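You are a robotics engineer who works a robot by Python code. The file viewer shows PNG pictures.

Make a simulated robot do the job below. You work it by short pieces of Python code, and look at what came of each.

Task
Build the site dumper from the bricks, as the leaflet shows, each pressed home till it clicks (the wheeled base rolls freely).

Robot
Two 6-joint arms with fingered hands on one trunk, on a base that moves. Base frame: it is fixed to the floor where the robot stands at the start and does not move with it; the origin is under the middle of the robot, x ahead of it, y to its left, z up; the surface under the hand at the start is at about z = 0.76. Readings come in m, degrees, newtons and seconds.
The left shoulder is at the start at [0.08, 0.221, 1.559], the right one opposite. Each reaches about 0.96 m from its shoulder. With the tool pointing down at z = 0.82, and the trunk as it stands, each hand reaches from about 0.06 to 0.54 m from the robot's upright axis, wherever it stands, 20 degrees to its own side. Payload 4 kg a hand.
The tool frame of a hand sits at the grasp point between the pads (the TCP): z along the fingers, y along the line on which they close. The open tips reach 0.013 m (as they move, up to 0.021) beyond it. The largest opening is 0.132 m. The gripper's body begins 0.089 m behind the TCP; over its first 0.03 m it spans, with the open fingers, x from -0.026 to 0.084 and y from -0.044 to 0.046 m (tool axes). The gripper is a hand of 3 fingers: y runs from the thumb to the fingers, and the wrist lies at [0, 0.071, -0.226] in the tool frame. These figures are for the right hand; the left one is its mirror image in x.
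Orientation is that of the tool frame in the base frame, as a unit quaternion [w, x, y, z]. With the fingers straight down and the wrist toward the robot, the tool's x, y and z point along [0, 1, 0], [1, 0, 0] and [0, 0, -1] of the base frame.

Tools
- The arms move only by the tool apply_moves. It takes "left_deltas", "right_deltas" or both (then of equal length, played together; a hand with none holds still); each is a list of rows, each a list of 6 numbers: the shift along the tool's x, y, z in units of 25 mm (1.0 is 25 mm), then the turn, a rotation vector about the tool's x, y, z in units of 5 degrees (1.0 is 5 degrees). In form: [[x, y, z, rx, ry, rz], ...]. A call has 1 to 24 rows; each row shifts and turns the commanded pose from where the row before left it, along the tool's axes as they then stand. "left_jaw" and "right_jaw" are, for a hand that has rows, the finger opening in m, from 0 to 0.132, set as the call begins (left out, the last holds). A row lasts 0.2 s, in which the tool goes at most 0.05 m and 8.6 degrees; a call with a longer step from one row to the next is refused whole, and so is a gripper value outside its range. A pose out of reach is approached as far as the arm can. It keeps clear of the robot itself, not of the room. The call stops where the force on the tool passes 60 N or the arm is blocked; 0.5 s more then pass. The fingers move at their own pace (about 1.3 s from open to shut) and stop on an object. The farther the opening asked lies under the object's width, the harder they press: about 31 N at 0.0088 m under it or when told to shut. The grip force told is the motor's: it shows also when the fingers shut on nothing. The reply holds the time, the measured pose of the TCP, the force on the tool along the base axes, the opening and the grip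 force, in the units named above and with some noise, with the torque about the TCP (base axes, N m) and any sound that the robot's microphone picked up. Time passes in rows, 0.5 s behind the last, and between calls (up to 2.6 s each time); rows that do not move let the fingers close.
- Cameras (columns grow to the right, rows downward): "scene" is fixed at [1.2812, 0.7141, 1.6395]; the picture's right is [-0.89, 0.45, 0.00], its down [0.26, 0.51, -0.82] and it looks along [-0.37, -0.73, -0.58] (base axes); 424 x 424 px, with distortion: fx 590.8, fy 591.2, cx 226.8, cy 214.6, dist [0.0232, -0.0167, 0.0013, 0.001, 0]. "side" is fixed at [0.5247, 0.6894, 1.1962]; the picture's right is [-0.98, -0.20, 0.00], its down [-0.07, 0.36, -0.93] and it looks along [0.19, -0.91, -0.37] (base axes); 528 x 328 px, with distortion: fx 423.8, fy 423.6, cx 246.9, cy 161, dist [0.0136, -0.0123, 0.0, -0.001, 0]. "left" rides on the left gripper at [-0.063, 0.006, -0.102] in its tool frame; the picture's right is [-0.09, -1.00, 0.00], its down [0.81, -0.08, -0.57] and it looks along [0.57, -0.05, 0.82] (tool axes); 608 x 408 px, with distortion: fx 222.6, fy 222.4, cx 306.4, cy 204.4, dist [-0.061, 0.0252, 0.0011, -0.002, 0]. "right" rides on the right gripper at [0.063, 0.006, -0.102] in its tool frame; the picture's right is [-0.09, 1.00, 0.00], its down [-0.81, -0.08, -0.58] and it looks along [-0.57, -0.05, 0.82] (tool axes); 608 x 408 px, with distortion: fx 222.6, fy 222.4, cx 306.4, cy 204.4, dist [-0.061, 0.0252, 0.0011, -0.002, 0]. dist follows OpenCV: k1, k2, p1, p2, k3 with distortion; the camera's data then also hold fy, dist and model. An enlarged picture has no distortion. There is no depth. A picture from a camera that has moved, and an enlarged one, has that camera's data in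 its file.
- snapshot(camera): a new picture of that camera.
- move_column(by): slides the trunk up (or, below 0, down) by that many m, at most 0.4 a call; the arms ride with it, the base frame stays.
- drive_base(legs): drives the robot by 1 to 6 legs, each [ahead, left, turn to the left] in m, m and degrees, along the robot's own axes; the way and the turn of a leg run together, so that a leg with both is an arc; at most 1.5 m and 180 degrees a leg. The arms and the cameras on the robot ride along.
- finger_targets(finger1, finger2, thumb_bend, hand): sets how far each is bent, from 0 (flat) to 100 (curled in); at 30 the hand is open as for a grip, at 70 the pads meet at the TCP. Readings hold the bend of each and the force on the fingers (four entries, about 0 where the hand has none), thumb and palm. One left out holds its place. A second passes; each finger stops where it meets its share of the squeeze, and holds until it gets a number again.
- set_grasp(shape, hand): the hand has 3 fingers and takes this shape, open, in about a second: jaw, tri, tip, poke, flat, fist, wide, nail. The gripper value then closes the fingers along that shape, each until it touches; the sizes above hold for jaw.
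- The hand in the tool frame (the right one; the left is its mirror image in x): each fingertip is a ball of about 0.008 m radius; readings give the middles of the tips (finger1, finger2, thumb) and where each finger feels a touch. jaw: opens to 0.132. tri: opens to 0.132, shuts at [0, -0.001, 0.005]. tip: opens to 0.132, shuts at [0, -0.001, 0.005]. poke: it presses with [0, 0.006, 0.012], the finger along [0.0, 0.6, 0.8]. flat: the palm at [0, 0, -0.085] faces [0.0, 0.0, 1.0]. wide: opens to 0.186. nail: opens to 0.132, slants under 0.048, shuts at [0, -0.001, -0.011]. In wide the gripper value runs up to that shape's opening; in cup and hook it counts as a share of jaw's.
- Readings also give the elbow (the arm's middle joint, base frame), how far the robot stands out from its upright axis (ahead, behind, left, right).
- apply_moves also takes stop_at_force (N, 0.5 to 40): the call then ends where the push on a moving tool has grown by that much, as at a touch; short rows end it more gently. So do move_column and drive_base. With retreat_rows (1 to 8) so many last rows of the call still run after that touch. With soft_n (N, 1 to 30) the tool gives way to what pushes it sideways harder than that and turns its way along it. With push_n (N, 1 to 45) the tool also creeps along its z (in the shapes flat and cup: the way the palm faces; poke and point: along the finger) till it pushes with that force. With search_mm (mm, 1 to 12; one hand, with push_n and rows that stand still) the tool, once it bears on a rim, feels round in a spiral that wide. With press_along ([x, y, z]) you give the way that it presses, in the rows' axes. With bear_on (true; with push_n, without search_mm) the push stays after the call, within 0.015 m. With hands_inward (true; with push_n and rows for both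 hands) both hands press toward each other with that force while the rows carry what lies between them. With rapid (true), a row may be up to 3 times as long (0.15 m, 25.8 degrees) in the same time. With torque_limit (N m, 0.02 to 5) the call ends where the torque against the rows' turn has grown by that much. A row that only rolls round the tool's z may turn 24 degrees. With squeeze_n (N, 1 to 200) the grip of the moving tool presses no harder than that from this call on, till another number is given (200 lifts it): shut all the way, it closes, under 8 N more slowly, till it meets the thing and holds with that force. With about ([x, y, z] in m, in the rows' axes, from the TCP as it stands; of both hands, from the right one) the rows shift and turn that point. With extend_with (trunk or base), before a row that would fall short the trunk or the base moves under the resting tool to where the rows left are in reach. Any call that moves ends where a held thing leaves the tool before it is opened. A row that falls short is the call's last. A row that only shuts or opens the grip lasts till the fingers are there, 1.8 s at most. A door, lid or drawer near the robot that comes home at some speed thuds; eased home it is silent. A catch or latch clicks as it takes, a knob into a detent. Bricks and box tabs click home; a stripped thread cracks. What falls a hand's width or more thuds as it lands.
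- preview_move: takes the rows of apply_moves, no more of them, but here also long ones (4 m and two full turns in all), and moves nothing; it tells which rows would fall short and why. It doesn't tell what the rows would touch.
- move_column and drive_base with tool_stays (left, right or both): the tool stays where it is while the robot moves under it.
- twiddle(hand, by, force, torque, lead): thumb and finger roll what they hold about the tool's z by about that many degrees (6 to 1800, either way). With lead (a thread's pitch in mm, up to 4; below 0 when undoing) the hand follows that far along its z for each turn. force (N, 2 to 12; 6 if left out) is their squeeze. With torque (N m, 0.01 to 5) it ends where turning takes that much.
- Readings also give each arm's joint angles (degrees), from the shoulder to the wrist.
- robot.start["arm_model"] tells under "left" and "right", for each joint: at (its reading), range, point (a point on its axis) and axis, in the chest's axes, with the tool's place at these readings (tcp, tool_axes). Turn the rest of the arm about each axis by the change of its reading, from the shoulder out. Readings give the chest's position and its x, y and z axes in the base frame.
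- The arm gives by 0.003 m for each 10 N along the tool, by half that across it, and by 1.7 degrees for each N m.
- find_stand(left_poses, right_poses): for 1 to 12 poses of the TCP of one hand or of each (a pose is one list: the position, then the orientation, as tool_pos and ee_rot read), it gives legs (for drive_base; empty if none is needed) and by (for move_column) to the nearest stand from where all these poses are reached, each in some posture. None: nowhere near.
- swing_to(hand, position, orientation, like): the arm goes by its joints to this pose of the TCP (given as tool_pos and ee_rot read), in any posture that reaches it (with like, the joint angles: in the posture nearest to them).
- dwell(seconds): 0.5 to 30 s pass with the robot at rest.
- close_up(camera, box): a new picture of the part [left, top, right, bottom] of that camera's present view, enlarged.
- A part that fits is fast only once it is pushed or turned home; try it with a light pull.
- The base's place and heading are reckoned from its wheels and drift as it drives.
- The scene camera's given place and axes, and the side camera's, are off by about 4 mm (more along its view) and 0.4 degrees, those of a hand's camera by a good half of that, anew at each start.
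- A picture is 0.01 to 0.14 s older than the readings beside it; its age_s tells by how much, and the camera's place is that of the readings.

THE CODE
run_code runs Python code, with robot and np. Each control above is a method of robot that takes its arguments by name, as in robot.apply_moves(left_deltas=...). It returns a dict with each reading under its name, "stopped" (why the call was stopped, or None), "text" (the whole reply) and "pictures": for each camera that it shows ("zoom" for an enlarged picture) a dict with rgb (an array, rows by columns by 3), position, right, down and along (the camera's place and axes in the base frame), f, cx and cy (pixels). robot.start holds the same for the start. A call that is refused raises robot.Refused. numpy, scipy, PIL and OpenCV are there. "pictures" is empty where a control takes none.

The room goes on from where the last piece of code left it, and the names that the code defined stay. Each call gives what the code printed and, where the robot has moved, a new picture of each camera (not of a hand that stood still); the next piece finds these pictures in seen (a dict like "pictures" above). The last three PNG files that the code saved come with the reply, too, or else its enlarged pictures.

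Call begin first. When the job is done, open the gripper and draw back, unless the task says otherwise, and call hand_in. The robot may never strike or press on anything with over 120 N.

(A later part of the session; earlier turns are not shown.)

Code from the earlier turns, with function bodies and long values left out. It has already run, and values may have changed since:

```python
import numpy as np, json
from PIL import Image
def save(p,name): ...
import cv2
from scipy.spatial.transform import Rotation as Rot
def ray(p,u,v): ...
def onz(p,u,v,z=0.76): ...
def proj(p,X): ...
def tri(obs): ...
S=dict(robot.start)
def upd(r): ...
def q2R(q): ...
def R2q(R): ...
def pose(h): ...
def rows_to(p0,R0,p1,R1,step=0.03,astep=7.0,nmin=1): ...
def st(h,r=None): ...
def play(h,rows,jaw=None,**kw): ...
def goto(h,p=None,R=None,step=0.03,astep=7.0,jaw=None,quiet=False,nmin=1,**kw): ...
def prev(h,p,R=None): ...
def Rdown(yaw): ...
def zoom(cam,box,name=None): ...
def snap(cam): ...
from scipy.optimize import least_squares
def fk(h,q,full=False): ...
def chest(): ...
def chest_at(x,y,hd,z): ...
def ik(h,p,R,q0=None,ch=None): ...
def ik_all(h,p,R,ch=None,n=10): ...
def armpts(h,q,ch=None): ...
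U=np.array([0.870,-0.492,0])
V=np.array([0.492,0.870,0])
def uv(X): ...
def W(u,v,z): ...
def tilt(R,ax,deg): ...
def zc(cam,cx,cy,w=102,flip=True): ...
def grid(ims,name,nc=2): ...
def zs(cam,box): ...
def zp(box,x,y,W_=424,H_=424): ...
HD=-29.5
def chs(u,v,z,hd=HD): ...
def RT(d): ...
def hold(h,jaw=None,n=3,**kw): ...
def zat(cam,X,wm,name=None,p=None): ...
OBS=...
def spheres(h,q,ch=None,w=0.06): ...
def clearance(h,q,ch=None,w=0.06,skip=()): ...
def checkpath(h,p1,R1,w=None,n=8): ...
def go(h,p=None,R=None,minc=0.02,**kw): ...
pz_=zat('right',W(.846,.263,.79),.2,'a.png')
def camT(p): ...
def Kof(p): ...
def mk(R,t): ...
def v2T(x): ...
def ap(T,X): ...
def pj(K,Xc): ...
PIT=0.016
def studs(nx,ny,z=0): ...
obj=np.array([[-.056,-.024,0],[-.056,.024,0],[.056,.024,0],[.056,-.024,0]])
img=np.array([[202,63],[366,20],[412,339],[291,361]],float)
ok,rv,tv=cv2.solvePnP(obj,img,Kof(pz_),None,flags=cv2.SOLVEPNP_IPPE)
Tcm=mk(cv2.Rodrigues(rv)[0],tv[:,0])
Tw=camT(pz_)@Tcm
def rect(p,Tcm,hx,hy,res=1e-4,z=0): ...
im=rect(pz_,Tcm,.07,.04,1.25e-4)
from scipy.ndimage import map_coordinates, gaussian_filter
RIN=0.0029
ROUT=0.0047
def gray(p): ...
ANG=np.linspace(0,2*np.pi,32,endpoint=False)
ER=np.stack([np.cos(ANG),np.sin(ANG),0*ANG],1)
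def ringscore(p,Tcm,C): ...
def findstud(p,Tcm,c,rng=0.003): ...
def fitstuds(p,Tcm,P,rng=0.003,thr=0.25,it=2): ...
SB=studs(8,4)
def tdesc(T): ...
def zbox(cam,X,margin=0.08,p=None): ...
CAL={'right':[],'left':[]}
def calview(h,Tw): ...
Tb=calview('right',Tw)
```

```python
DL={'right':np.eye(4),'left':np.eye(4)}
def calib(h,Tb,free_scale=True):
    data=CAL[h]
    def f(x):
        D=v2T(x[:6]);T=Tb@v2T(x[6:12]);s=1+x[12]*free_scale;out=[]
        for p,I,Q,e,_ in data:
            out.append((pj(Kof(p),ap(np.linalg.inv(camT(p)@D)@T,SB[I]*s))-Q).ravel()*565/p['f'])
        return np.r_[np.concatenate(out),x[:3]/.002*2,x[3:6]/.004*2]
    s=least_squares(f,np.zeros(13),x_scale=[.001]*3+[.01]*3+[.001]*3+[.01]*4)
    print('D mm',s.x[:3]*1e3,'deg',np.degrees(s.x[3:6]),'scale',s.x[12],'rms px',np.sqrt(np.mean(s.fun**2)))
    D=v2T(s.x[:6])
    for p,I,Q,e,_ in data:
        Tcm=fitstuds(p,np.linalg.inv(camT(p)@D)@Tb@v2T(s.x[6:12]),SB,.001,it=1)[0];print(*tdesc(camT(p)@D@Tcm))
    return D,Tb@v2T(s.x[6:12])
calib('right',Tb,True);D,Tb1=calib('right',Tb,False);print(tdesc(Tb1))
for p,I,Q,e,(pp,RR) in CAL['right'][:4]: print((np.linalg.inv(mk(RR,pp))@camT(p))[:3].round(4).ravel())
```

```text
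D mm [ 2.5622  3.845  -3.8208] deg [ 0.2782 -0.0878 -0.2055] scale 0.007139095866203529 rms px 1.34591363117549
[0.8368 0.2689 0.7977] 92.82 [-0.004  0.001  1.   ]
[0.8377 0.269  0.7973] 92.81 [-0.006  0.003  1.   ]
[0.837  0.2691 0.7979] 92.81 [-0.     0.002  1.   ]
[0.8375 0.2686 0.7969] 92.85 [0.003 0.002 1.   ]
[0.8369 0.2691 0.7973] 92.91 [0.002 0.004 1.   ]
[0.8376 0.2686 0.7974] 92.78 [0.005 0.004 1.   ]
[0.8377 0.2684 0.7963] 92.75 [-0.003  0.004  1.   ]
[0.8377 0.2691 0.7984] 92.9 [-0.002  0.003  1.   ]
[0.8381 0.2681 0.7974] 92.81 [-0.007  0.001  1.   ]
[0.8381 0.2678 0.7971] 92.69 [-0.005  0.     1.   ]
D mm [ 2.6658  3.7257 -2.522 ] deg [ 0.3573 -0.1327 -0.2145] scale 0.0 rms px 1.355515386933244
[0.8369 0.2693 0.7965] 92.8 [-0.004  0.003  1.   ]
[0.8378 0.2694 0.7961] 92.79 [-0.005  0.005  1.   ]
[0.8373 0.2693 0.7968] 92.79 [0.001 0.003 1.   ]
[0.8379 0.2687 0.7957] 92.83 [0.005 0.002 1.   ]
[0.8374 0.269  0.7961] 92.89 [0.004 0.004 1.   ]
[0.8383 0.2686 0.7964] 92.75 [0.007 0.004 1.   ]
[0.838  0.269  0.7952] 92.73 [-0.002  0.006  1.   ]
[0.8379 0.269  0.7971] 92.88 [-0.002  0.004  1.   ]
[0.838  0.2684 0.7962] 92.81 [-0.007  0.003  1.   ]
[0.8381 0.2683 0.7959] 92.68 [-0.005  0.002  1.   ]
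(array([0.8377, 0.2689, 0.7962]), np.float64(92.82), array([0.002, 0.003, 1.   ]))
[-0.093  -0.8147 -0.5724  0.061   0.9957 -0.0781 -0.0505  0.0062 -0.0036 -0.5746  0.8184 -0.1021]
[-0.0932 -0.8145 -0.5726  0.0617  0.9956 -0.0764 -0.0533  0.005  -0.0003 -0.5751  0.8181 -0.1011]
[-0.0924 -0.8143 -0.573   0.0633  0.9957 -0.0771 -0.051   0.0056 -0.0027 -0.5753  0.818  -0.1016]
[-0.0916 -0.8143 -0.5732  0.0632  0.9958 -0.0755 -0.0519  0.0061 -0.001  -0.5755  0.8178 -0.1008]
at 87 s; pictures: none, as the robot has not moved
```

```python
def calib2(h,Tb):
    data=[]
    for p,I,Q,e,_ in CAL[h]:
        data.append((camT(p),fitstuds(p,np.linalg.inv(camT(p)@DL[h])@Tb,SB,.005)[0]))
    def f(x):
        D=v2T(x[:6]);T=Tb@v2T(x[6:12]);out=[]
        for Tc,Tcm in data:
            E=np.linalg.inv(T)@Tc@D@Tcm
            out+=[E[:3,3]/.0005,Rot.from_matrix(E[:3,:3]).as_rotvec()/.002]
        return np.r_[np.concatenate(out),x[:3]/.0025,x[3:6]/.004,T[:2,2]/.002]
    s=least_squares(f,np.zeros(12),x_scale=[.001]*3+[.01]*3+[.001]*3+[.01]*3)
    cov=np.linalg.inv(s.jac.T@s.jac)
    print('D mm',s.x[:3]*1e3,'+-',np.sqrt(np.diag(cov))[:3]*1e3,'deg',np.degrees(s.x[3:6]),'rms',np.sqrt(np.mean(s.fun**2)))
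    return v2T(s.x[:6]),Tb@v2T(s.x[6:12])
DL['right'],Tb1=calib2('right',Tb);print(tdesc(Tb1))
go('right',W(.80,.2,.95),RT(165));go('right',W(.66,.12,.95),RT(160))
go('left',W(.80,.40,.95),RT(170),jaw=.132)
for (du,dv,z,d,ta,tb) in[(0,0.02,.87,180,0,0),(0,0,.84,170,0,0),(0,0.0,.87,140,0,0),(0,0,.85,110,0,0),(0,0,.85,90,0,0),(0,0,.87,100,0,15),(0,.03,.87,150,-20,0),(0,-.01,.87,170,15,0),(0,0,.90,175,0,-15),(0,0,.84,183,0,0)]:
    R=tilt(tilt(RT(d),U,ta),V,tb)
    try: go('left',W(.84+du,.267+dv,z),R,quiet=True,minc=.012)
    except RuntimeError as e: print(e);continue
    calview('left',Tb1)
DL['left'],Tb2=calib2('left',Tb1);print(tdesc(Tb2))
```

```text
D mm [ 1.7756  3.3578 -2.6771] +- [0.383  0.6396 0.7679] deg [0.2066 0.0575 0.1393] rms 0.737008278039972
(array([0.8378, 0.2689, 0.7963]), np.float64(92.62), array([-0.001, -0.002,  1.   ]))
right t 88.3 p [ 0.7912 -0.2196  0.95  ] z [-0.002 -0.001 -1.   ] yaw_y 135.28 F [-0.1, 0.0, -0.3] w 0.1316 gf 0.0 stop None
right t 90.1 p [ 0.6358 -0.2213  0.9504] z [ 0.008  0.001 -1.   ] yaw_y 130.49 F [-0.5, 0.3, 0.0] w 0.1316 gf 0.0 stop None
Traceback (most recent call last):
  File "code20", line 17, in <module>
    go('left',W(.80,.40,.95),RT(170),jaw=.132)
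    ~~^^^^^^^^^^^^^^^^^^^^^^^^^^^^^^^^^^^^^^^^
  File "code16", line 38, in go
    if worst[0]<minc or e>2e-3: raise RuntimeError(f'path refused by my check {worst} {e:.4f} {q.round(0)}')
                                ^^^^^^^^^^^^^^^^^^^^^^^^^^^^^^^^^^^^^^^^^^^^^^^^^^^^^^^^^^^^^^^^^^^^^^^^^^^^
RuntimeError: path refused by my check (0.117, 'mast3', 'tip') 0.0314 [-10.   1.   0. 109.   7. -70. 172.]
at 90 s; pictures: scene, right, side
```

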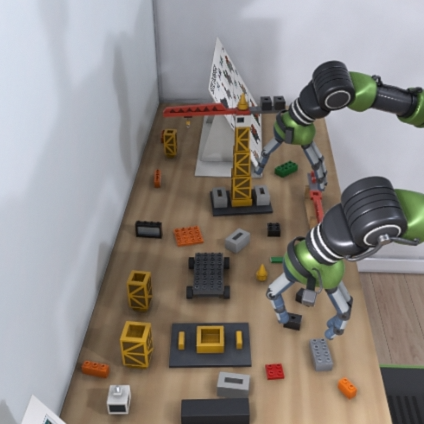

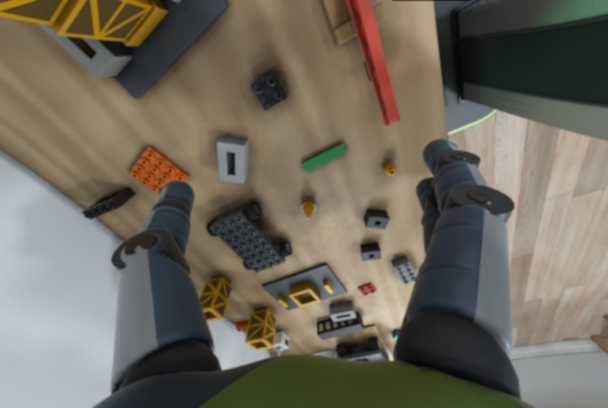

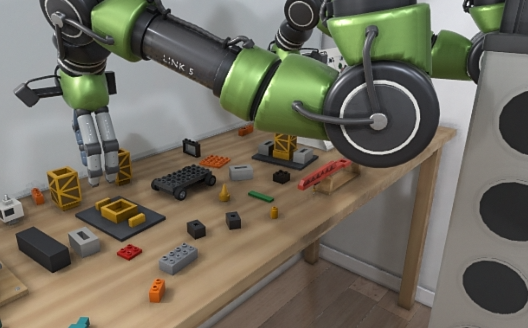

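```python
BH=0.0192;PH=0.0064;SH=0.0036;GAP=0.0002
def brick(nx,ny,h=BH,st_=True): return dict(nx=nx,ny=ny,h=h,hx=nx*PIT/2-GAP,hy=ny*PIT/2-GAP,studs=studs(nx,ny,h+SH) if st_ else np.zeros((0,3)))
def Tcam(p,h): return camT(p)@DL[h] if h in DL else camT(p)
TC0={}
TC0['right']=mk(Rot.from_matrix(np.mean([(np.linalg.inv(mk(RR,pp))@camT(p))[:3,:3] for p,I,Q,e,(pp,RR) in CAL['right']],0)).as_matrix(),[.063,.006,-.102])
def Ttc(h='right'): return TC0[h]@DL[h]
def fingerballs(h='right'):
    # spheres in camera frame
    tips=np.array(S[h+'_fingertips']);w=max(0,S[h+'_grip_width']);out=[];nail=S[h+'_shape']=='nail' and w<.05
    f=np.clip((w-.016)/.059,0,1.6)
    for i,t in enumerate(tips):
        if i<2: a=np.array([0,.0224,-.001]) if nail else np.array([0,.018-.004*f,-.0096-.0037*f]); b=np.array([0,.04,-.031]) if nail else np.array([0,.035-.013*f,-.041-.008*f])
        else: a=np.array([0,-.0145,-.017]) if nail else np.array([0,-.0106+.0073*f,-.0206]); b=np.array([0,-.0376,-.0436]) if nail else np.array([0,-.028+.017*f,-.049])
        for s in np.linspace(0,1,6): out.append((t+a*s,.0095+.001*s))
        for s in np.linspace(0,1,8): out.append((t+a+(b-a)*s,.0105+.002*s))
    Ti=np.linalg.inv(Ttc(h));return [(ap(Ti,c),r) for c,r in out]
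def boxedges(M,ds=0.0012):
    hx,hy,h=M['hx'],M['hy'],M['h'];E=[]
    def add(a,b,n1,n2,kind):
        a=np.array(a,float);b=np.array(b,float);L=np.linalg.norm(b-a);n=max(2,int(L/ds))
        for t in np.linspace(.0012/L,1-.0012/L,n): E.append((a+(b-a)*t,(b-a)/L,n1,n2,kind))
    for s in(-1,1):
        for z,nz,k in((h,1,0),(0,-1,1)):
            add([-hx,s*hy,z],[hx,s*hy,z],[0,s,0],[0,0,nz],k);add([s*hx,-hy,z],[s*hx,hy,z],[s,0,0],[0,0,nz],k)
        for t in(-1,1): add([s*hx,t*hy,0],[s*hx,t*hy,h],[s,0,0],[0,t,0],2)
    return [np.array([e[i] for e in E],float) for i in range(5)]
def hid_balls(Xc,balls):
    v=np.zeros(len(Xc),bool);L=np.linalg.norm(Xc,axis=1);d=Xc/L[:,None]
    for c,r in balls:
        t=np.clip(d@c,0,L);v|=np.linalg.norm(d*t[:,None]-c,axis=1)<r
    return v
def hid_box(o,X,lo,hi):
    d=X-o
    with np.errstate(divide='ignore',invalid='ignore'):
        t1=(lo-o)/d;t2=(hi-o)/d
    tn=np.minimum(t1,t2).max(1);tf=np.maximum(t1,t2).min(1)
    return (tn<tf)&(tn<0.995)&(tf>0)
def hid_occ(Xc,occ):
    v=np.zeros(len(Xc),bool)
    for T,M in occ:
        Ti=np.linalg.inv(T);m=.0004
        v|=hid_box(Ti[:3,3],ap(Ti,Xc),np.array([-M['hx']-m,-M['hy']-m,0]),np.array([M['hx']+m,M['hy']+m,M['h']+m]))
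        v|=hid_studs(Ti[:3,3],ap(Ti,Xc),M)
    return v
def hid_studs(o,X,M):
    v=np.zeros(len(X),bool)
    if len(M['studs']):
        for z in(M['h']+SH,M['h']+SH/2,M['h']+.0002):
            t=(z-o[2])/(X[:,2]-o[2]);Y=o+(X-o)*t[:,None]
            v|=(t<.999)&(t>0)&(np.linalg.norm(Y[:,None,:2]-M['studs'][None,:,:2],axis=2).min(1)<ROUT+.0005)
    return v
def col(p):
    if '_c' not in p: p['_c']=np.log(gaussian_filter(np.asarray(p['rgb']).astype(float),(0.9,0.9,0))+20)
    return p['_c']
def observe(p,Tcm,M,rng,balls=(),occ=(),kinds=(0,1,2),thr=.22):
    K=Kof(p);H,Wd=p['rgb'].shape[:2];o=np.linalg.inv(Tcm)[:3,3]
    X,Tn,N1,N2,kd=boxedges(M);v=o-X;v/=np.linalg.norm(v,axis=1)[:,None]
    a=(v*N1).sum(1);b=(v*N2).sum(1)
    vis=((a>.08)|(b>.08))&~((a>0)&(a<.08))&~((b>0)&(b<.08))&np.isin(kd,kinds)
    Xc=ap(Tcm,X);vis&=~hid_studs(o,X,M)&~hid_balls(Xc,balls)&~hid_occ(Xc,occ)
    q=pj(K,Xc);vis&=(q[:,0]>4)&(q[:,1]>4)&(q[:,0]<Wd-5)&(q[:,1]<H-5)
    X,Tn,q,kd=X[vis],Tn[vis],q[vis],kd[vis];ppm=K[0,0]/np.median(Xc[:,2])
    t=pj(K,ap(Tcm,X+Tn*1e-4))-q;t/=np.linalg.norm(t,axis=1)[:,None];n=np.c_[-t[:,1],t[:,0]]
    R_=max(2.5,rng*ppm);s=np.arange(-R_-1,R_+1.01,.25);c=col(p)
    G=q[:,None,None,:]+n[:,None,None,:]*s[None,:,None,None]+t[:,None,None,:]*np.array([-3,-1.5,0,1.5,3])[None,None,:,None]
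    pr=np.stack([map_coordinates(c[...,k],[G[...,1],G[...,0]],order=1,mode='nearest').mean(2) for k in range(3)],-1)
    d=pr[:,8:]-pr[:,:-8];g=np.sqrt((d.mean(2)**2)+3*((d-d.mean(2,keepdims=True))**2).sum(2));ss=s[4:-4]
    j=(g*np.exp(-.5*(ss/R_*1.0)**2)).argmax(1);gm=g[np.arange(len(j)),j];ok=(gm>.035)&(j>0)&(j<len(ss)-1)
    eo=dict(X=X[ok],n=n[ok],q=(q+n*ss[j][:,None])[ok],w=np.clip(gm[ok]/.2,.3,1)*np.where(kd[ok]==1,.6,1))
    SX=[];SQ=[]
    for cst in M['studs']:
        rc=ap(Tcm,cst+ER[::4]*.0036)
        if (hid_balls(rc,balls)|hid_occ(rc,occ)).any(): continue
        f=findstud(p,Tcm,cst,max(rng,.0008))
        if f is not None and f[1]>thr: SX.append(cst);SQ.append(f[0])
    eo['SX']=np.array(SX).reshape(-1,3);eo['SQ']=np.array(SQ).reshape(-1,2);eo['ppm']=ppm
    return eo
def resid(p,Tcm,eo):
    K=Kof(p);k=1e-3*eo['ppm']
    return np.r_[((pj(K,ap(Tcm,eo['X']))-eo['q'])*eo['n']).sum(1)*eo['w']/k/.15,((pj(K,ap(Tcm,eo['SX']))-eo['SQ'])/k/.04).ravel()]
def fit(views,T,M,rngs=(.003,.002,.001,.0005,.0004),prior=None,verbose=True,**kw):
    # views: (picture, T_cam_from_ref, balls); T: ref_from_model
    for rng in rngs:
        eos=[observe(p,Tc@T,M,rng,b,**kw) for p,Tc,b in views]
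        def f(x):
            T2=T@v2T(x);r=np.concatenate([resid(p,Tc@T2,eo) for (p,Tc,b),eo in zip(views,eos)])
            c=max(1,rng/.0006);r=np.sign(r)*c*np.sqrt(np.log1p((r/c)**2))
            return np.r_[r,x[:3]/.005,x[3:]/.15,prior(T2) if prior else []]
        s=least_squares(f,np.zeros(6)+1e-7,x_scale=[.001]*3+[.02]*3,max_nfev=30);T=T@v2T(s.x)
    r=np.concatenate([resid(p,Tc@T,eo) for (p,Tc,b),eo in zip(views,eos)])
    if verbose: print(' fit: edges',[len(e['X']) for e in eos],'studs',[len(e['SX']) for e in eos],'inl',(np.abs(r)<1.5).mean().round(2))
    return T,eos
def overlay(p,items,eo=None,sc_=2):
    im=cv2.resize(np.asarray(p['rgb']).astype('uint8'),None,fx=sc_,fy=sc_,interpolation=cv2.INTER_CUBIC);K=Kof(p)
    def pl(Q,c,cl=False): cv2.polylines(im,[(((Q+.5)*sc_-.5)*16).astype('int32')],cl,c,1,cv2.LINE_AA,4)
    for Tcm,M,c in items:
        hx,hy,h=M['hx'],M['hy'],M['h'];sq=np.array([[-hx,-hy,0],[hx,-hy,0],[hx,hy,0],[-hx,hy,0]])
        for z in(0,h): pl(pj(K,ap(Tcm,sq+[0,0,z])),c,True)
        for k in sq: pl(pj(K,ap(Tcm,np.array([k,k+[0,0,h]]))),c)
        for s in M['studs']: pl(pj(K,ap(Tcm,s+ER*RIN)),c,True)
    if eo is not None:
        for q in np.r_[eo['q'],eo['SQ']]: cv2.circle(im,tuple(int(round(a)) for a in (q+.5)*sc_-.5),2,(255,255,0),-1)
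    return im
def corners(M): return np.array([[a*M['hx'],b*M['hy'],z] for a in(-1,1) for b in(-1,1) for z in(0,M['h']+SH)])
def Tuv(u,v,z,d): return mk(Rot.from_euler('z',HD+d,degrees=True).as_matrix(),W(u,v,z))
go('right',W(.69,.11,.88),RT(160));hold('right',None,2)
pk=zat('right',W(.692,.078,.77),.09,'a.png')
```

```text
right t 91.3 p [ 0.652  -0.2417  0.8798] z [-0.004  0.005 -1.   ] yaw_y 130.6 F [0.1, -0.5, 0.4] w 0.1316 gf 0.0 stop None
at 92 s; pictures: scene, right, side, a.png
```

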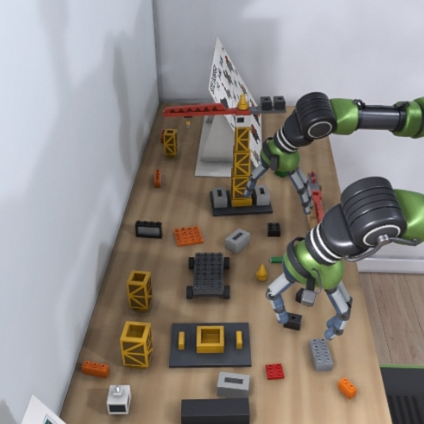

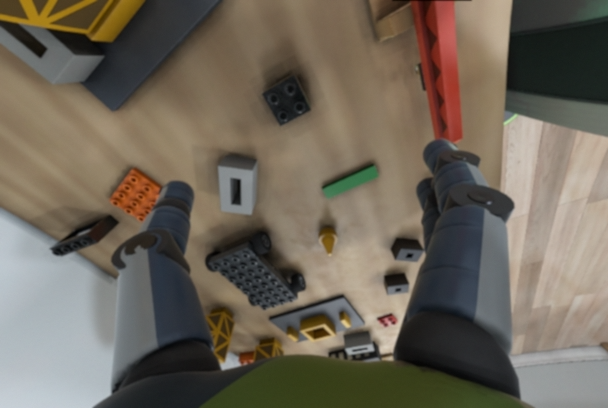

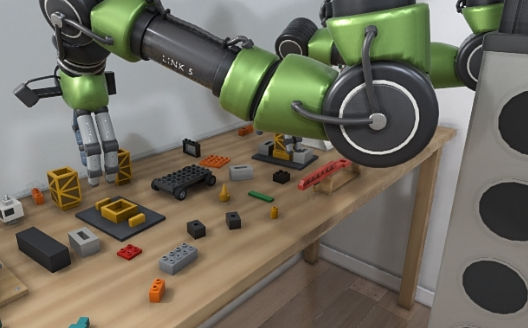

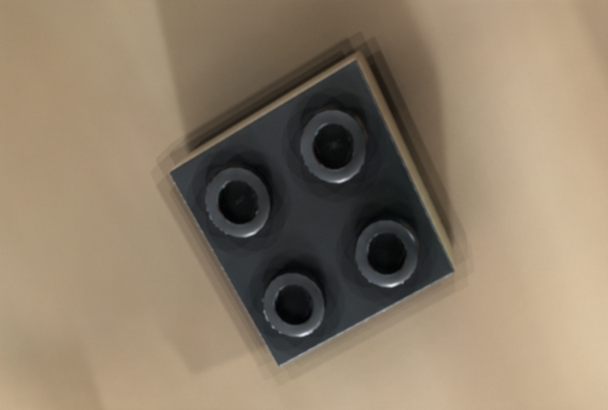

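```python
def bp(p,u_,v_,z,h='right'):
    T=Tcam(p,h);d=T[:3,:3]@np.linalg.inv(Kof(p))@np.array([u_,v_,1.]);return T[:3,3]+d*(z-T[2,3])/d[2]
def init2(p,a,b,M,ztab,zfeat=None,h='right'):
    # a,b: pixels of two points symmetric about the centre along model x
    z=ztab+(M['h']+SH if zfeat is None else zfeat);A=bp(p,*a,z,h);B=bp(p,*b,z,h);c=(A+B)/2;d=B-A
    return mk(Rot.from_euler('z',np.arctan2(d[1],d[0])).as_matrix(),[c[0],c[1],ztab])
def level(sig=.004,z=None,sz=.0007):
    return lambda T: np.r_[T[:2,2]/sig,[] if z is None else (T[2,3]-z)/sz]
def view(p,h='right',balls=True): return (p,np.linalg.inv(Tcam(p,h)),fingerballs(h) if balls else [])
M22=brick(2,2)
T=init2(pk,((238+294)/2,(202+305)/2),((333+386)/2,(147+253)/2),M22,.76)
v1=view(pk);T,eos=fit([v1],T,M22,prior=level(),kinds=(0,));print(tdesc(T))
i1=overlay(pk,[(v1[1]@T,M22,(255,0,0))],eos[0])
go('right',W(.69,.085,.84),RT(160),minc=.015);hold('right',None,2)
p2=zbox('right',ap(T,corners(M22)));v2=view(p2)
T2,eos=fit([v2],T,M22,prior=level());print(tdesc(T2))
i2=overlay(p2,[(v2[1]@T2,M22,(255,0,0))],eos[0])
Image.fromarray(i1).save('a.png');Image.fromarray(i2).save('b.png')
```

```text
fit: edges [52] studs [4] inl 0.92
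(array([0.6888, 0.0813, 0.7567]), np.float64(181.59), array([0.   , 0.002, 1.   ]))
Traceback (most recent call last):
  File "code22", line 14, in <module>
    go('right',W(.69,.085,.84),RT(160),minc=.015);hold('right',None,2)
    ~~^^^^^^^^^^^^^^^^^^^^^^^^^^^^^^^^^^^^^^^^^^^
  File "code16", line 38, in go
    if worst[0]<minc or e>2e-3: raise RuntimeError(f'path refused by my check {worst} {e:.4f} {q.round(0)}')
                                ^^^^^^^^^^^^^^^^^^^^^^^^^^^^^^^^^^^^^^^^^^^^^^^^^^^^^^^^^^^^^^^^^^^^^^^^^^^^
RuntimeError: path refused by my check (-0.007, 'jib2', 'tip') 0.0000 [ -11.  -17.    0.  109.  -23.  -58. -143.]
at 92 s; pictures: none, as the robot has not moved
```

```python
print(ik('right',W(.689,.081,.78),RT(181.6)),ik('right',W(.689,.081,.78),RT(91.6)))
hold('right',.055,5)
go('right',W(.70,.10,.88),RT(91.6));go('right',W(.689,.081,.83),RT(91.6),minc=.012);hold('right',None,2)
p2=zbox('right',ap(T,corners(M22)));v2=view(p2)
T2,eos=fit([v2],T,M22,prior=level());print(tdesc(T2))
i2=overlay(p2,[(v2[1]@T2,M22,(255,0,0))],eos[0])
T3,_=fit([v1,v2],T2,M22,prior=level());print(tdesc(T3))
Image.fromarray(i1).save('a.png');Image.fromarray(i2).save('b.png')
```

```text
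(array([  -5.6922,  -17.3647,    0.    ,   98.8556,   -5.929 ,  -41.7085, -172.    ]), 0.005228925966907417) (array([-15.6399,  -5.2639,   0.    ,  88.1438, -38.5156, -93.5461, -74.617 ]), 5.547405459607109e-12)
right t 96.8 p [ 0.6562 -0.2573  0.8793] z [ 0.    -0.006 -1.   ] yaw_y 61.98 F [-0.1, 0.1, -0.7] w 0.0541 gf 0.0 stop None
right t 97.7 p [ 0.641  -0.2691  0.8282] z [ 0.001  0.004 -1.   ] yaw_y 62.09 F [-0.3, -0.3, -0.1] w 0.0541 gf 0.1 stop None
 fit: edges [162] studs [4] inl 0.95
(array([0.6884, 0.08  , 0.759 ]), np.float64(181.8), array([-0.001, -0.004,  1.   ]))
 fit: edges [52, 157] studs [4, 4] inl 0.82
(array([0.6878, 0.0803, 0.761 ]), np.float64(181.93), array([ 0.001, -0.002,  1.   ]))
at 98 s; pictures: scene, right, side, a.png, b.png
```

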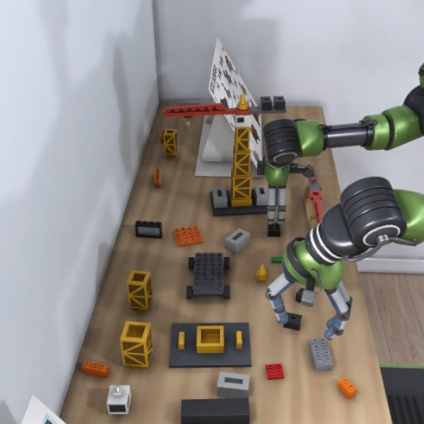

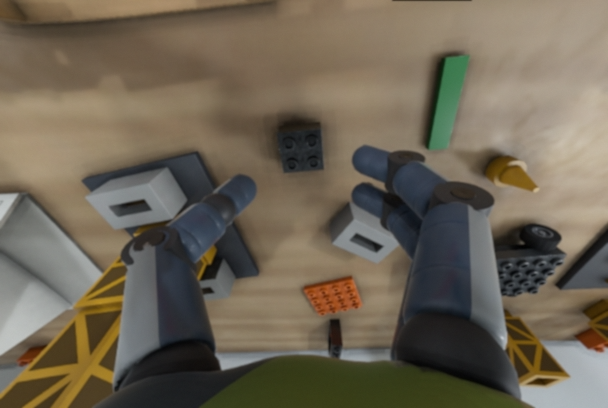

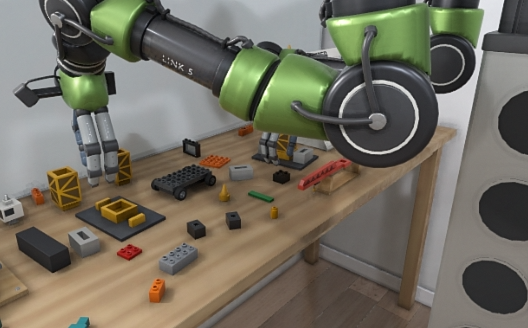

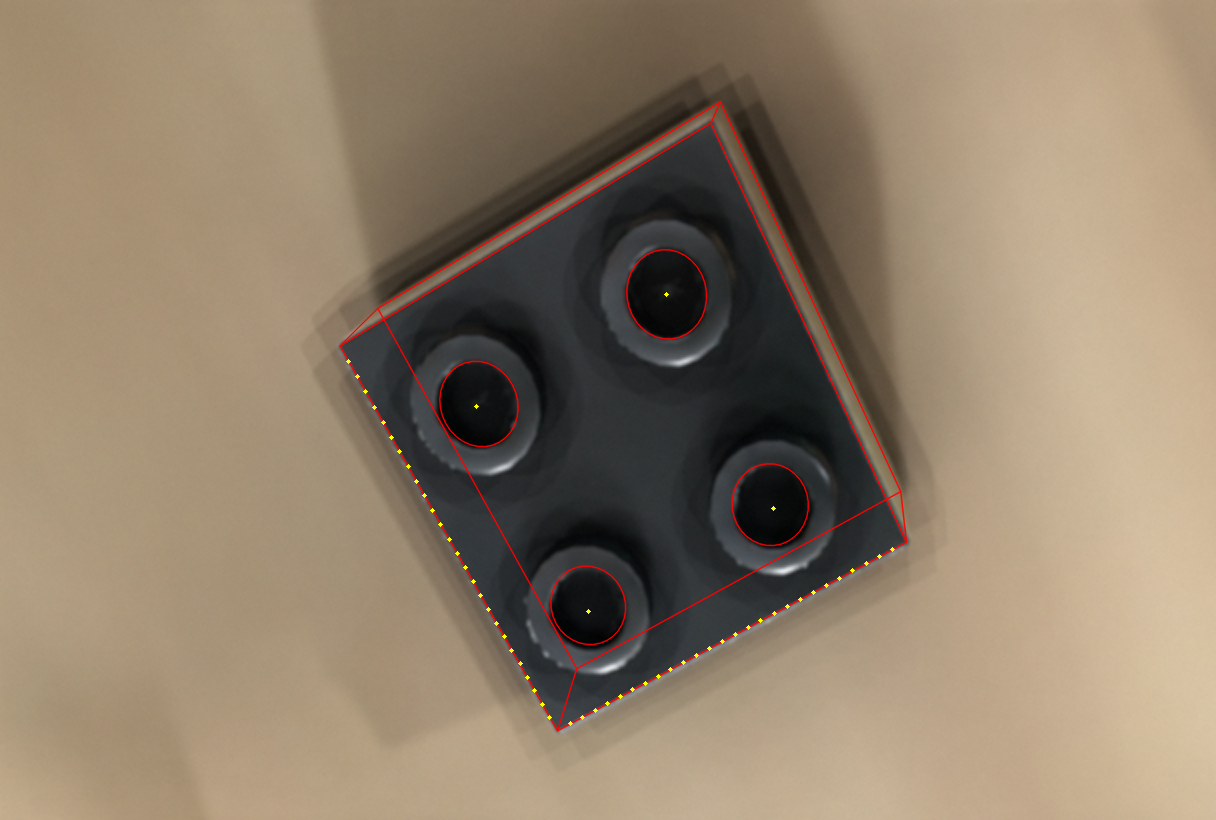

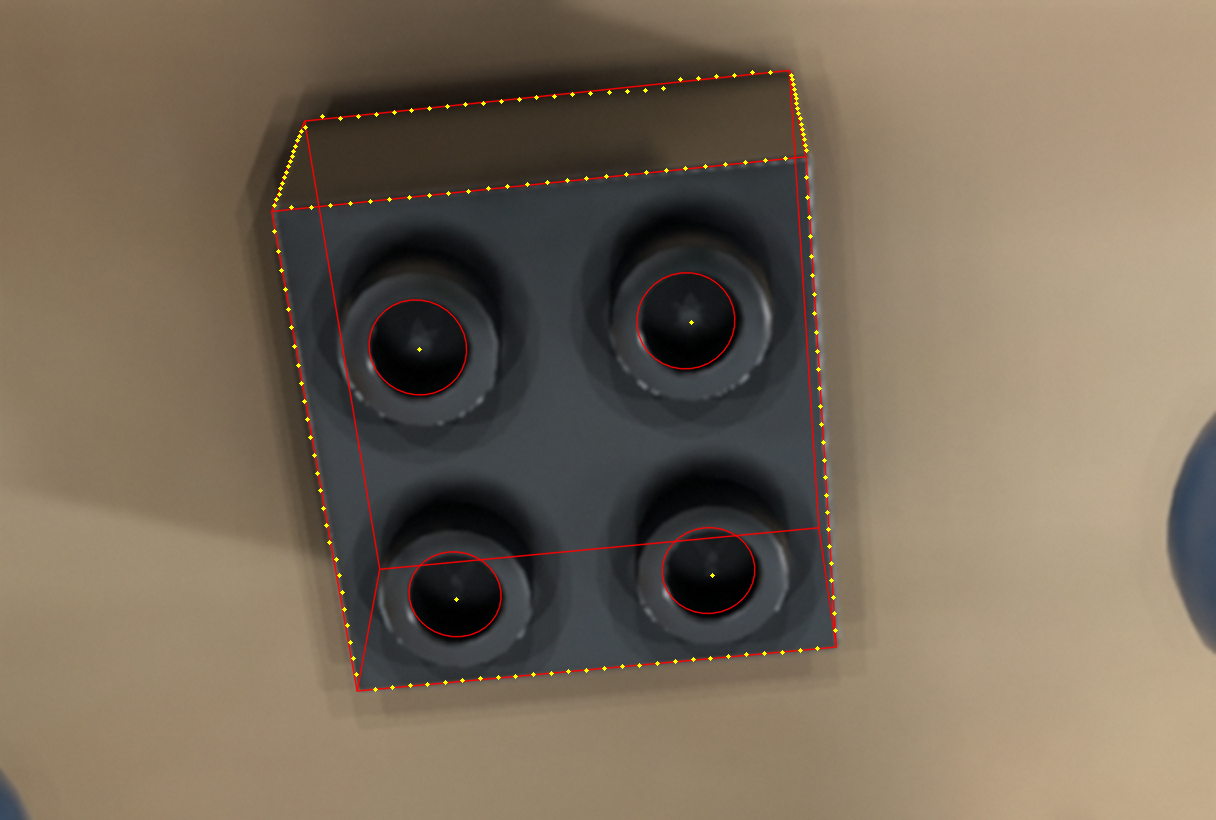

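```python
def dims(vw,T,M):
    p,Tc,b=vw;eo=observe(p,Tc@T,M,.0005,b)
    def f(x):
        e=dict(eo);e['X']=eo['X']*np.array([(M['hx']+x[6])/M['hx'],(M['hy']+x[6])/M['hy'],(M['h']+x[8])/M['h']]);e['SX']=eo['SX']+[0,0,x[7]+x[8]]
        return np.r_[resid(p,Tc@T@v2T(x[:6]),e),level()(T@v2T(x[:6]))]
    s=least_squares(f,np.zeros(9),loss='soft_l1',x_scale=.001);print('gap',(GAP-s.x[6])*1e3,'SH',(SH+s.x[7])*1e3,'h',(M['h']+s.x[8])*1e3,tdesc(T@v2T(s.x[:6])))
dims(v2,T2,M22)
MB=brick(8,4,h=.0064)
Tbase=Tb1@mk(np.eye(3),[0,0,-.0064-SH])
for p,I,Q,e,_ in CAL['right'][:6]:
    vw=view(p,balls=False);Tcm=fitstuds(p,vw[1]@Tb1,SB,.003)[0];Tx=np.linalg.inv(vw[1])@Tcm@mk(np.eye(3),[0,0,-.0064-SH])
    eo=observe(p,vw[1]@Tx,MB,.001,kinds=(0,))
    def f(x):
        e=dict(eo);e['X']=eo['X']*np.array([(MB['hx']+x[6])/MB['hx'],(MB['hy']+x[6])/MB['hy'],1]);e['SX']=eo['SX']+[0,0,x[7]]
        return resid(p,vw[1]@Tx@v2T(x[:6]),e)
    s=least_squares(f,np.zeros(8),loss='soft_l1',x_scale=.001);print('gap',(GAP-s.x[6])*1e3,'SH',(SH+s.x[7])*1e3)
```

```text
gap 0.3504487729586232 SH 4.046285834033742 h 18.738785895718692 (array([0.6878, 0.0801, 0.7609]), np.float64(181.76), array([ 0.001, -0.001,  1.   ]))
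gap -0.0965607039566341 SH 4.768366891486569
gap -0.07461876876081013 SH 4.656873811538199
gap 0.09078793652724189 SH 4.424512187144105
gap 0.22909594670330022 SH 4.290222753224856
gap 0.2395910122428246 SH 4.336409138446464
gap 0.2096360885460323 SH 4.301382089507263
at 98 s; pictures: none, as the robot has not moved
```

```python
SH=.0043;GAP=.0003;ZT=.7605
M22=brick(2,2)
def rel(h,dw=(0,0,0),rw=(0,0,0),step=.01,astep=3,n=None,tail=0,jaw=None,**kw):
    # relative move, world axes (m, degrees)
    p0,R0=pose(h);R1=Rot.from_rotvec(np.radians(rw)).as_matrix()@R0
    rows=rows_to(p0,R0,p0+np.array(dw,float),R1,step,astep,nmin=n or 1)+[[0]*6]*tail
    return play(h,rows,jaw=jaw,**kw)
def avgpose(h,n=3):
    P=[];Rs=[]
    for i in range(n):
        hold(h,None,1);p,R=pose(h);P.append(p);Rs.append(R)
    return np.mean(P,0),Rot.from_matrix(Rs).mean().as_matrix()
def fine(h,p,R,n=3,**kw):
    p0,R0=avgpose(h,n);return play(h,rows_to(p0,R0,np.array(p),R,.01,3)+[[0]*6],**kw)
def extra(r):
    keys=('left_','right_','clock','trunk','robot x','stands','chest')
    return [l for l in r['text'].split('\n') if not l.startswith(keys)]
def fs(h='right'): print('  F',S[h+'_contact_force'],'M',S[h+'_moment'],'w',S[h+'_grip_width'],'gf',S[h+'_grasp_force'],'ff',S[h+'_finger forces'],'tips',S[h+'_fingertips'],'uv',uv(S[h+'_tool_pos']))
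Tk,_=fit([v2],T2,M22,prior=level(z=ZT));print(tdesc(Tk))
c=Tk[:3,3];Rg=RT(91.8)
fine('right',[c[0],c[1],.805],Rg,jaw=.048)
r=rel('right',[0,0,ZT+.0195-.805],step=.005,stop_at_force=4,tail=1);fs();print(extra(r))
r=hold('right',.022,8,squeeze_n=25);fs();print(extra(r))
Tgr=mk(pose('right')[1],pose('right')[0]);Tth=np.linalg.inv(Tgr)@Tk
r=rel('right',[0,0,.03],step=.008,tail=2);fs();print(extra(r))
def inhand(M,Tth,name='a.png',h='right',rngs=(.003,.002,.001,.0005,.0004),**kw):
    p=zbox(h,ap(mk(pose(h)[1],pose(h)[0])@Tth,corners(M)),.12);vw=(p,np.linalg.inv(Ttc(h)),fingerballs(h))
    T,eos=fit([vw],Tth,M,rngs=rngs,**kw)
    if name: Image.fromarray(overlay(p,[(vw[1]@T,M,(255,0,0))],eos[0])).save(name)
    E=Rot.from_matrix(T[:3,:3]@np.diag([1,-1,-1.]));print('in hand mm',T[:3,3]*1e3,'z axis',T[:3,2],'x axis',T[:3,0])
    return T
print(Tth[:3,3]*1e3);Tth=inhand(M22,Tth)
```

```text
fit: edges [162] studs [4] inl 0.98
(array([0.6881, 0.0801, 0.7599]), np.float64(181.79), array([-0.005, -0.002,  1.   ]))
  F [0.1, -0.1, 0.3] M [-0.02, -0.03, -0.01] w 0.0464 gf 0.0 ff [0.1, 0.1, 0.1, 0.1, 0.0, 0.0] tips [[0.0115, 0.0325, 0.0053], [-0.0118, 0.0324, 0.0047], [0.0004, -0.0328, 0.0042]] uv [0.6881 0.078  0.7813]
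["right joints allow a turn about the tool's z of: [40.0, -80.0]"]
  F [0.2, 0.5, 0.8] M [0.02, -0.01, 0.02] w 0.0292 gf 24.9 ff [11.4, 11.5, 0.0, 0.0, 22.8, 0.0] tips [[0.0124, 0.0215, 0.0051], [-0.0115, 0.0217, 0.0054], [0.0002, -0.0203, 0.0035]] uv [0.688  0.0782 0.7812]
["right joints allow a turn about the tool's z of: [40.0, -80.0]"]
  F [-0.1, 0.0, 0.2] M [0.02, -0.01, 0.01] w 0.0292 gf 24.7 ff [11.4, 11.3, 0.0, 0.1, 22.8, 0.0] tips [[0.0124, 0.0215, 0.0051], [-0.0115, 0.0217, 0.0054], [0.0002, -0.0203, 0.0035]] uv [0.6896 0.079  0.8123]
["right joints allow a turn about the tool's z of: [30.0, -80.0]"]
[-0.2267  1.789  21.2821]
 fit: edges [104] studs [4] inl 0.98
in hand mm [-1.332   0.6971 20.5208] z axis [ 0.0057  0.0283 -0.9996] x axis [ 1.     -0.0021  0.0057]
at 106 s; pictures: scene, right, side, a.png
```

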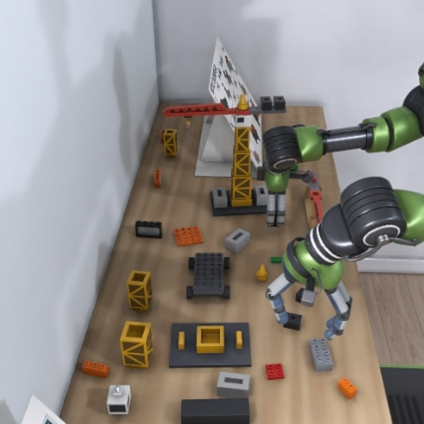

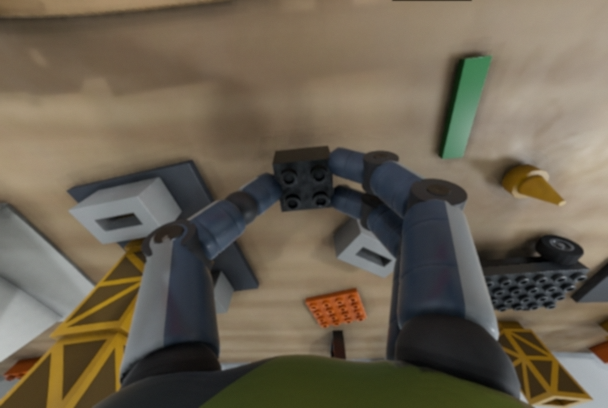

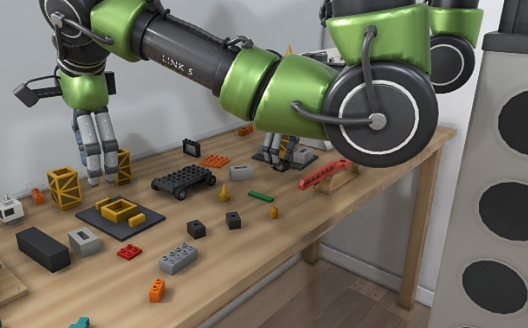

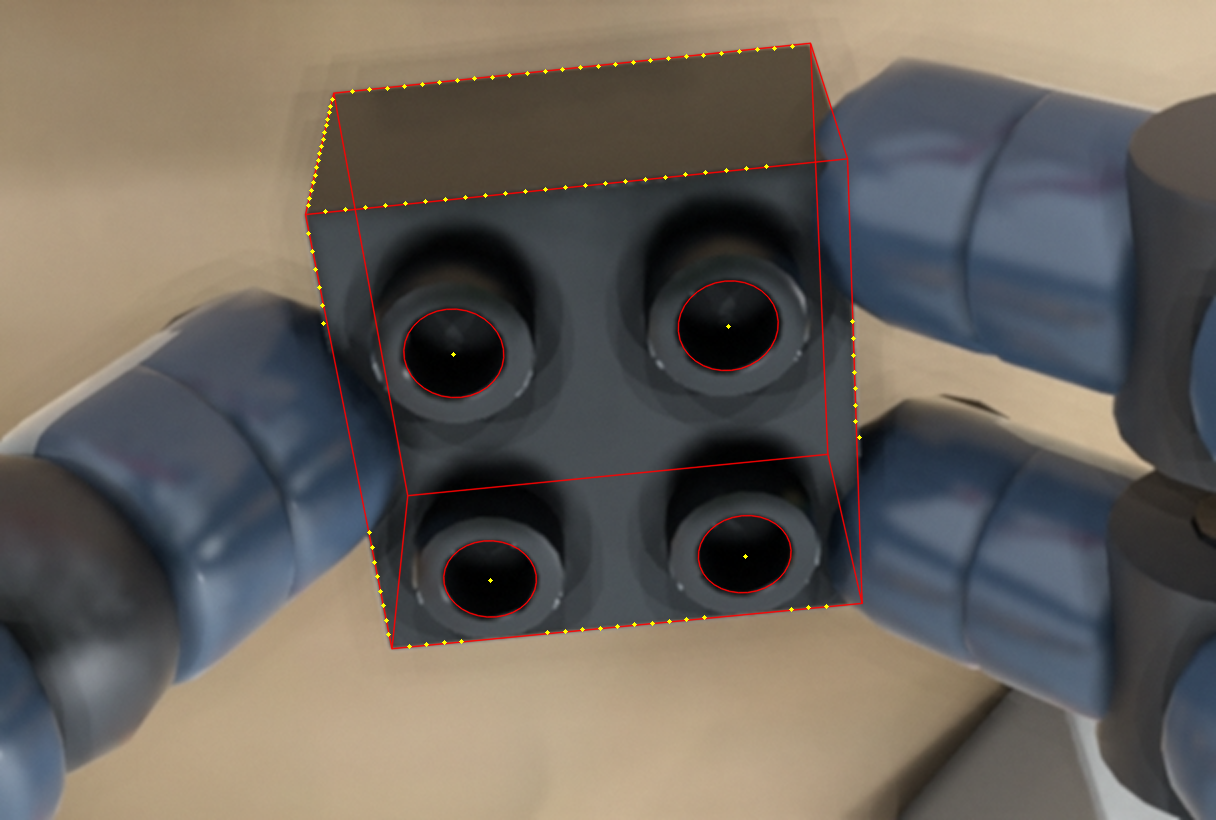

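```python
def Tp(x,y,z,yaw=0): return mk(Rot.from_euler('z',yaw,degrees=True).as_matrix(),np.array([x,y,z])*1e-3)
MB=brick(8,4,h=.0064)
PARTS=dict(base=(MB,Tp(0,0,-6.4)),black=(brick(2,2),Tp(-16,0,0)),red=(brick(2,2,PH),Tp(-16,0,19.2)),green=(brick(4,2),Tp(-48,0,0,90)),grey=(brick(4,2),Tp(32,0,0,90)),
 plate=(brick(4,4,PH),Tp(32,0,19.2)),o2=(brick(2,1),Tp(56,0,25.6,90)),o4=(brick(4,1),Tp(8,0,25.6,90)),o3a=(brick(3,1),Tp(40,-24,25.6)),o3b=(brick(3,1),Tp(40,24,25.6)),
 tile=(brick(4,1,PH,False),Tp(-56,0,19.2,90)),window=(brick(4,1,2*BH),Tp(-40,0,19.2,90)),yellow=(brick(1,1),Tp(-40,-8,57.6)))
placed=['base']
Tm=Tb1@Tp(0,0,-SH*1e3,180)
inv=np.linalg.inv
def Ttool(h='right'): p,R=pose(h);return mk(R,p)
def vis_studs(Tcm,held=None,h='right',only=None):
    balls=fingerballs(h);out=[]
    for n in (only or placed):
        M,T=PARTS[n];occ=[(Tcm@PARTS[k][1],PARTS[k][0]) for k in placed if k!=n]+([held] if held else [])
        for s in M['studs']:
            rc=ap(Tcm@T,s+ER[::4]*.0037);
            if not (hid_balls(rc,balls)|hid_occ(rc,occ)).any() and rc[0,2]>.03 and abs(rc[0,1]/rc[0,2])<.8 and rc[0,1]/rc[0,2]<.62: out.append(ap(T,s))
    return np.array(out)
def meas_model(Tm,held=None,h='right',rng=.004,name=None,only=None,verbose=True):
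    Tc=Ttool(h)@Ttc(h);Tcm=inv(Tc)@Tm
    P=vis_studs(Tcm,held,h,only);p=zbox(h,ap(Tm,np.r_[P+[.005,.005,0],P-[.005,.005,0]]),.06)
    Tcm,I,Q,e=fitstuds(p,Tcm,P,rng,it=2)
    keep=[i for i,x in zip(I,e) if x<max(1.0,3*np.median(e))]
    Tcm,I,Q,e=fitstuds(p,Tcm,P[keep],.0008,it=1)
    T=Tcam(p,h)@Tcm
    if verbose: print(' model: studs',len(I),'/',len(P),'err',np.median(e).round(2),e.max().round(2),*tdesc(T))
    if name: Image.fromarray(overlay(p,[(Tcm@PARTS[k][1],PARTS[k][0],(0,255,0)) for k in placed]+([(held[0],held[1],(255,0,0))] if held else []),dict(q=Q,SQ=Q))).save(name)
    return Tcm,T
def errs(E):
    e=Rot.from_matrix(E[:3,:3]).as_rotvec(degrees=True);return 'pos mm %s rot deg %s'%((E[:3,3]*1e3).round(2),e.round(2))
def relT(h,D,step=.004,astep=2,tail=2,**kw):
    return play(h,rows_to(np.zeros(3),np.eye(3),D[:3,3],D[:3,:3],step,astep)+[[0]*6]*tail,**kw)
def target(n,k=0,dz=0): return PARTS[n][1]@Tp(0,0,dz*1e3,k)
def best_k(n,Tth,d,ks=(0,180)):
    def yaw(k):
        T=Tm@target(n,k)@inv(Tth);return np.degrees(np.arctan2(T[1,1],T[0,1]))-HD
    return min(ks,key=lambda k:abs((yaw(k)-d+180)%360-180))
def check(n,k,h='right',name=None,re=True,rng=.002,only=None,**kw):
    global Tth,Tm,Ttm
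    M=PARTS[n][0]
    if re: Tth=inhand(M,Tth,name='a.png' if name else None,h=h,**kw)
    Tcm,Tm=meas_model(Tm,(inv(Ttc(h))@Tth,M),h,rng,name,only)
    Ttm=Ttc(h)@Tcm;E=inv(Ttm@target(n,k))@Tth
    print(' brick vs seat:',errs(E));return E
def align(n,k,dz,h='right',it=3,tol=.00025,**kw):
    for i in range(it+1):
        E=check(n,k,h,re=(i==0),rng=.004 if i==0 else .002,**kw)
        if (np.linalg.norm(E[:2,3])<tol and abs(E[2,3]-dz)<.001 and np.linalg.norm(Rot.from_matrix(E[:3,:3]).as_rotvec())<.007) or i==it: return E
        relT(h,Ttm@target(n,k,dz)@inv(Tth))
k=best_k('black',Tth,182,(0,90,180,270));print(k)
go('right',W(.70,.11,.87));
Tt=Tm@target('black',k,.05)@inv(Tth);go('right',Tt[:3,3],Tt[:3,:3])
Tt=Tm@target('black',k,.02)@inv(Tth);go('right',Tt[:3,3],Tt[:3,:3],step=.01);hold('right',None,2)
E=align('black',k,.009,name='b.png');print(S['right_joint angles'])
```

```text
0
right t 107.1 p [ 0.6615 -0.2472  0.8688] z [ 0.  0. -1.] yaw_y 61.98 F [0.5, -0.6, -0.4] w 0.0292 gf 25.0 stop None
right t 110.6 p [ 0.8725 -0.1643  0.8641] z [-0.029  0.005 -1.   ] yaw_y 153.24 F [0.0, 0.9, 0.4] w 0.0292 gf 25.1 stop None
right t 112.0 p [ 0.868  -0.1657  0.8319] z [-0.03  0.01 -1.  ] yaw_y 153.18 F [0.7, 0.2, -0.9] w 0.0292 gf 25.5 stop None
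 fit: edges [102] studs [4] inl 0.95
in hand mm [-1.0345  0.7581 20.0503] z axis [-0.0068  0.0203 -0.9998] x axis [ 1.     -0.0001 -0.0068]
 model: studs 14 / 14 err 0.25 0.56 [0.8379 0.2685 0.7914] -87.39 [-0.017  0.004  1.   ]
 brick vs seat: pos mm [ 0.99 -0.92 19.02] rot deg [-1.46 -0.86  0.1 ]
 model: studs 15 / 15 err 0.26 0.69 [0.8373 0.2686 0.7913] -87.38 [-0.01  -0.003  1.   ]
 brick vs seat: pos mm [-0.13  0.58  8.95] rot deg [ 0.59 -0.11 -0.26]
 model: studs 16 / 16 err 0.32 0.74 [0.838  0.2693 0.7927] -87.44 [-0.01   0.001  1.   ]
 brick vs seat: pos mm [ 0.32 -1.06  8.97] rot deg [-0.16 -0.02  0.22]
 model: studs 16 / 16 err 0.31 0.72 [0.8384 0.2681 0.791 ] -87.42 [-0.008 -0.001  1.   ]
 brick vs seat: pos mm [ 0.02 -0.21  9.17] rot deg [-0.07 -0.14 -0.24]
[-28.2, 13.2, 0.0, 73.8, -19.9, -52.3, -146.5]
at 115 s; pictures: scene, right, side, a.png, b.png
```

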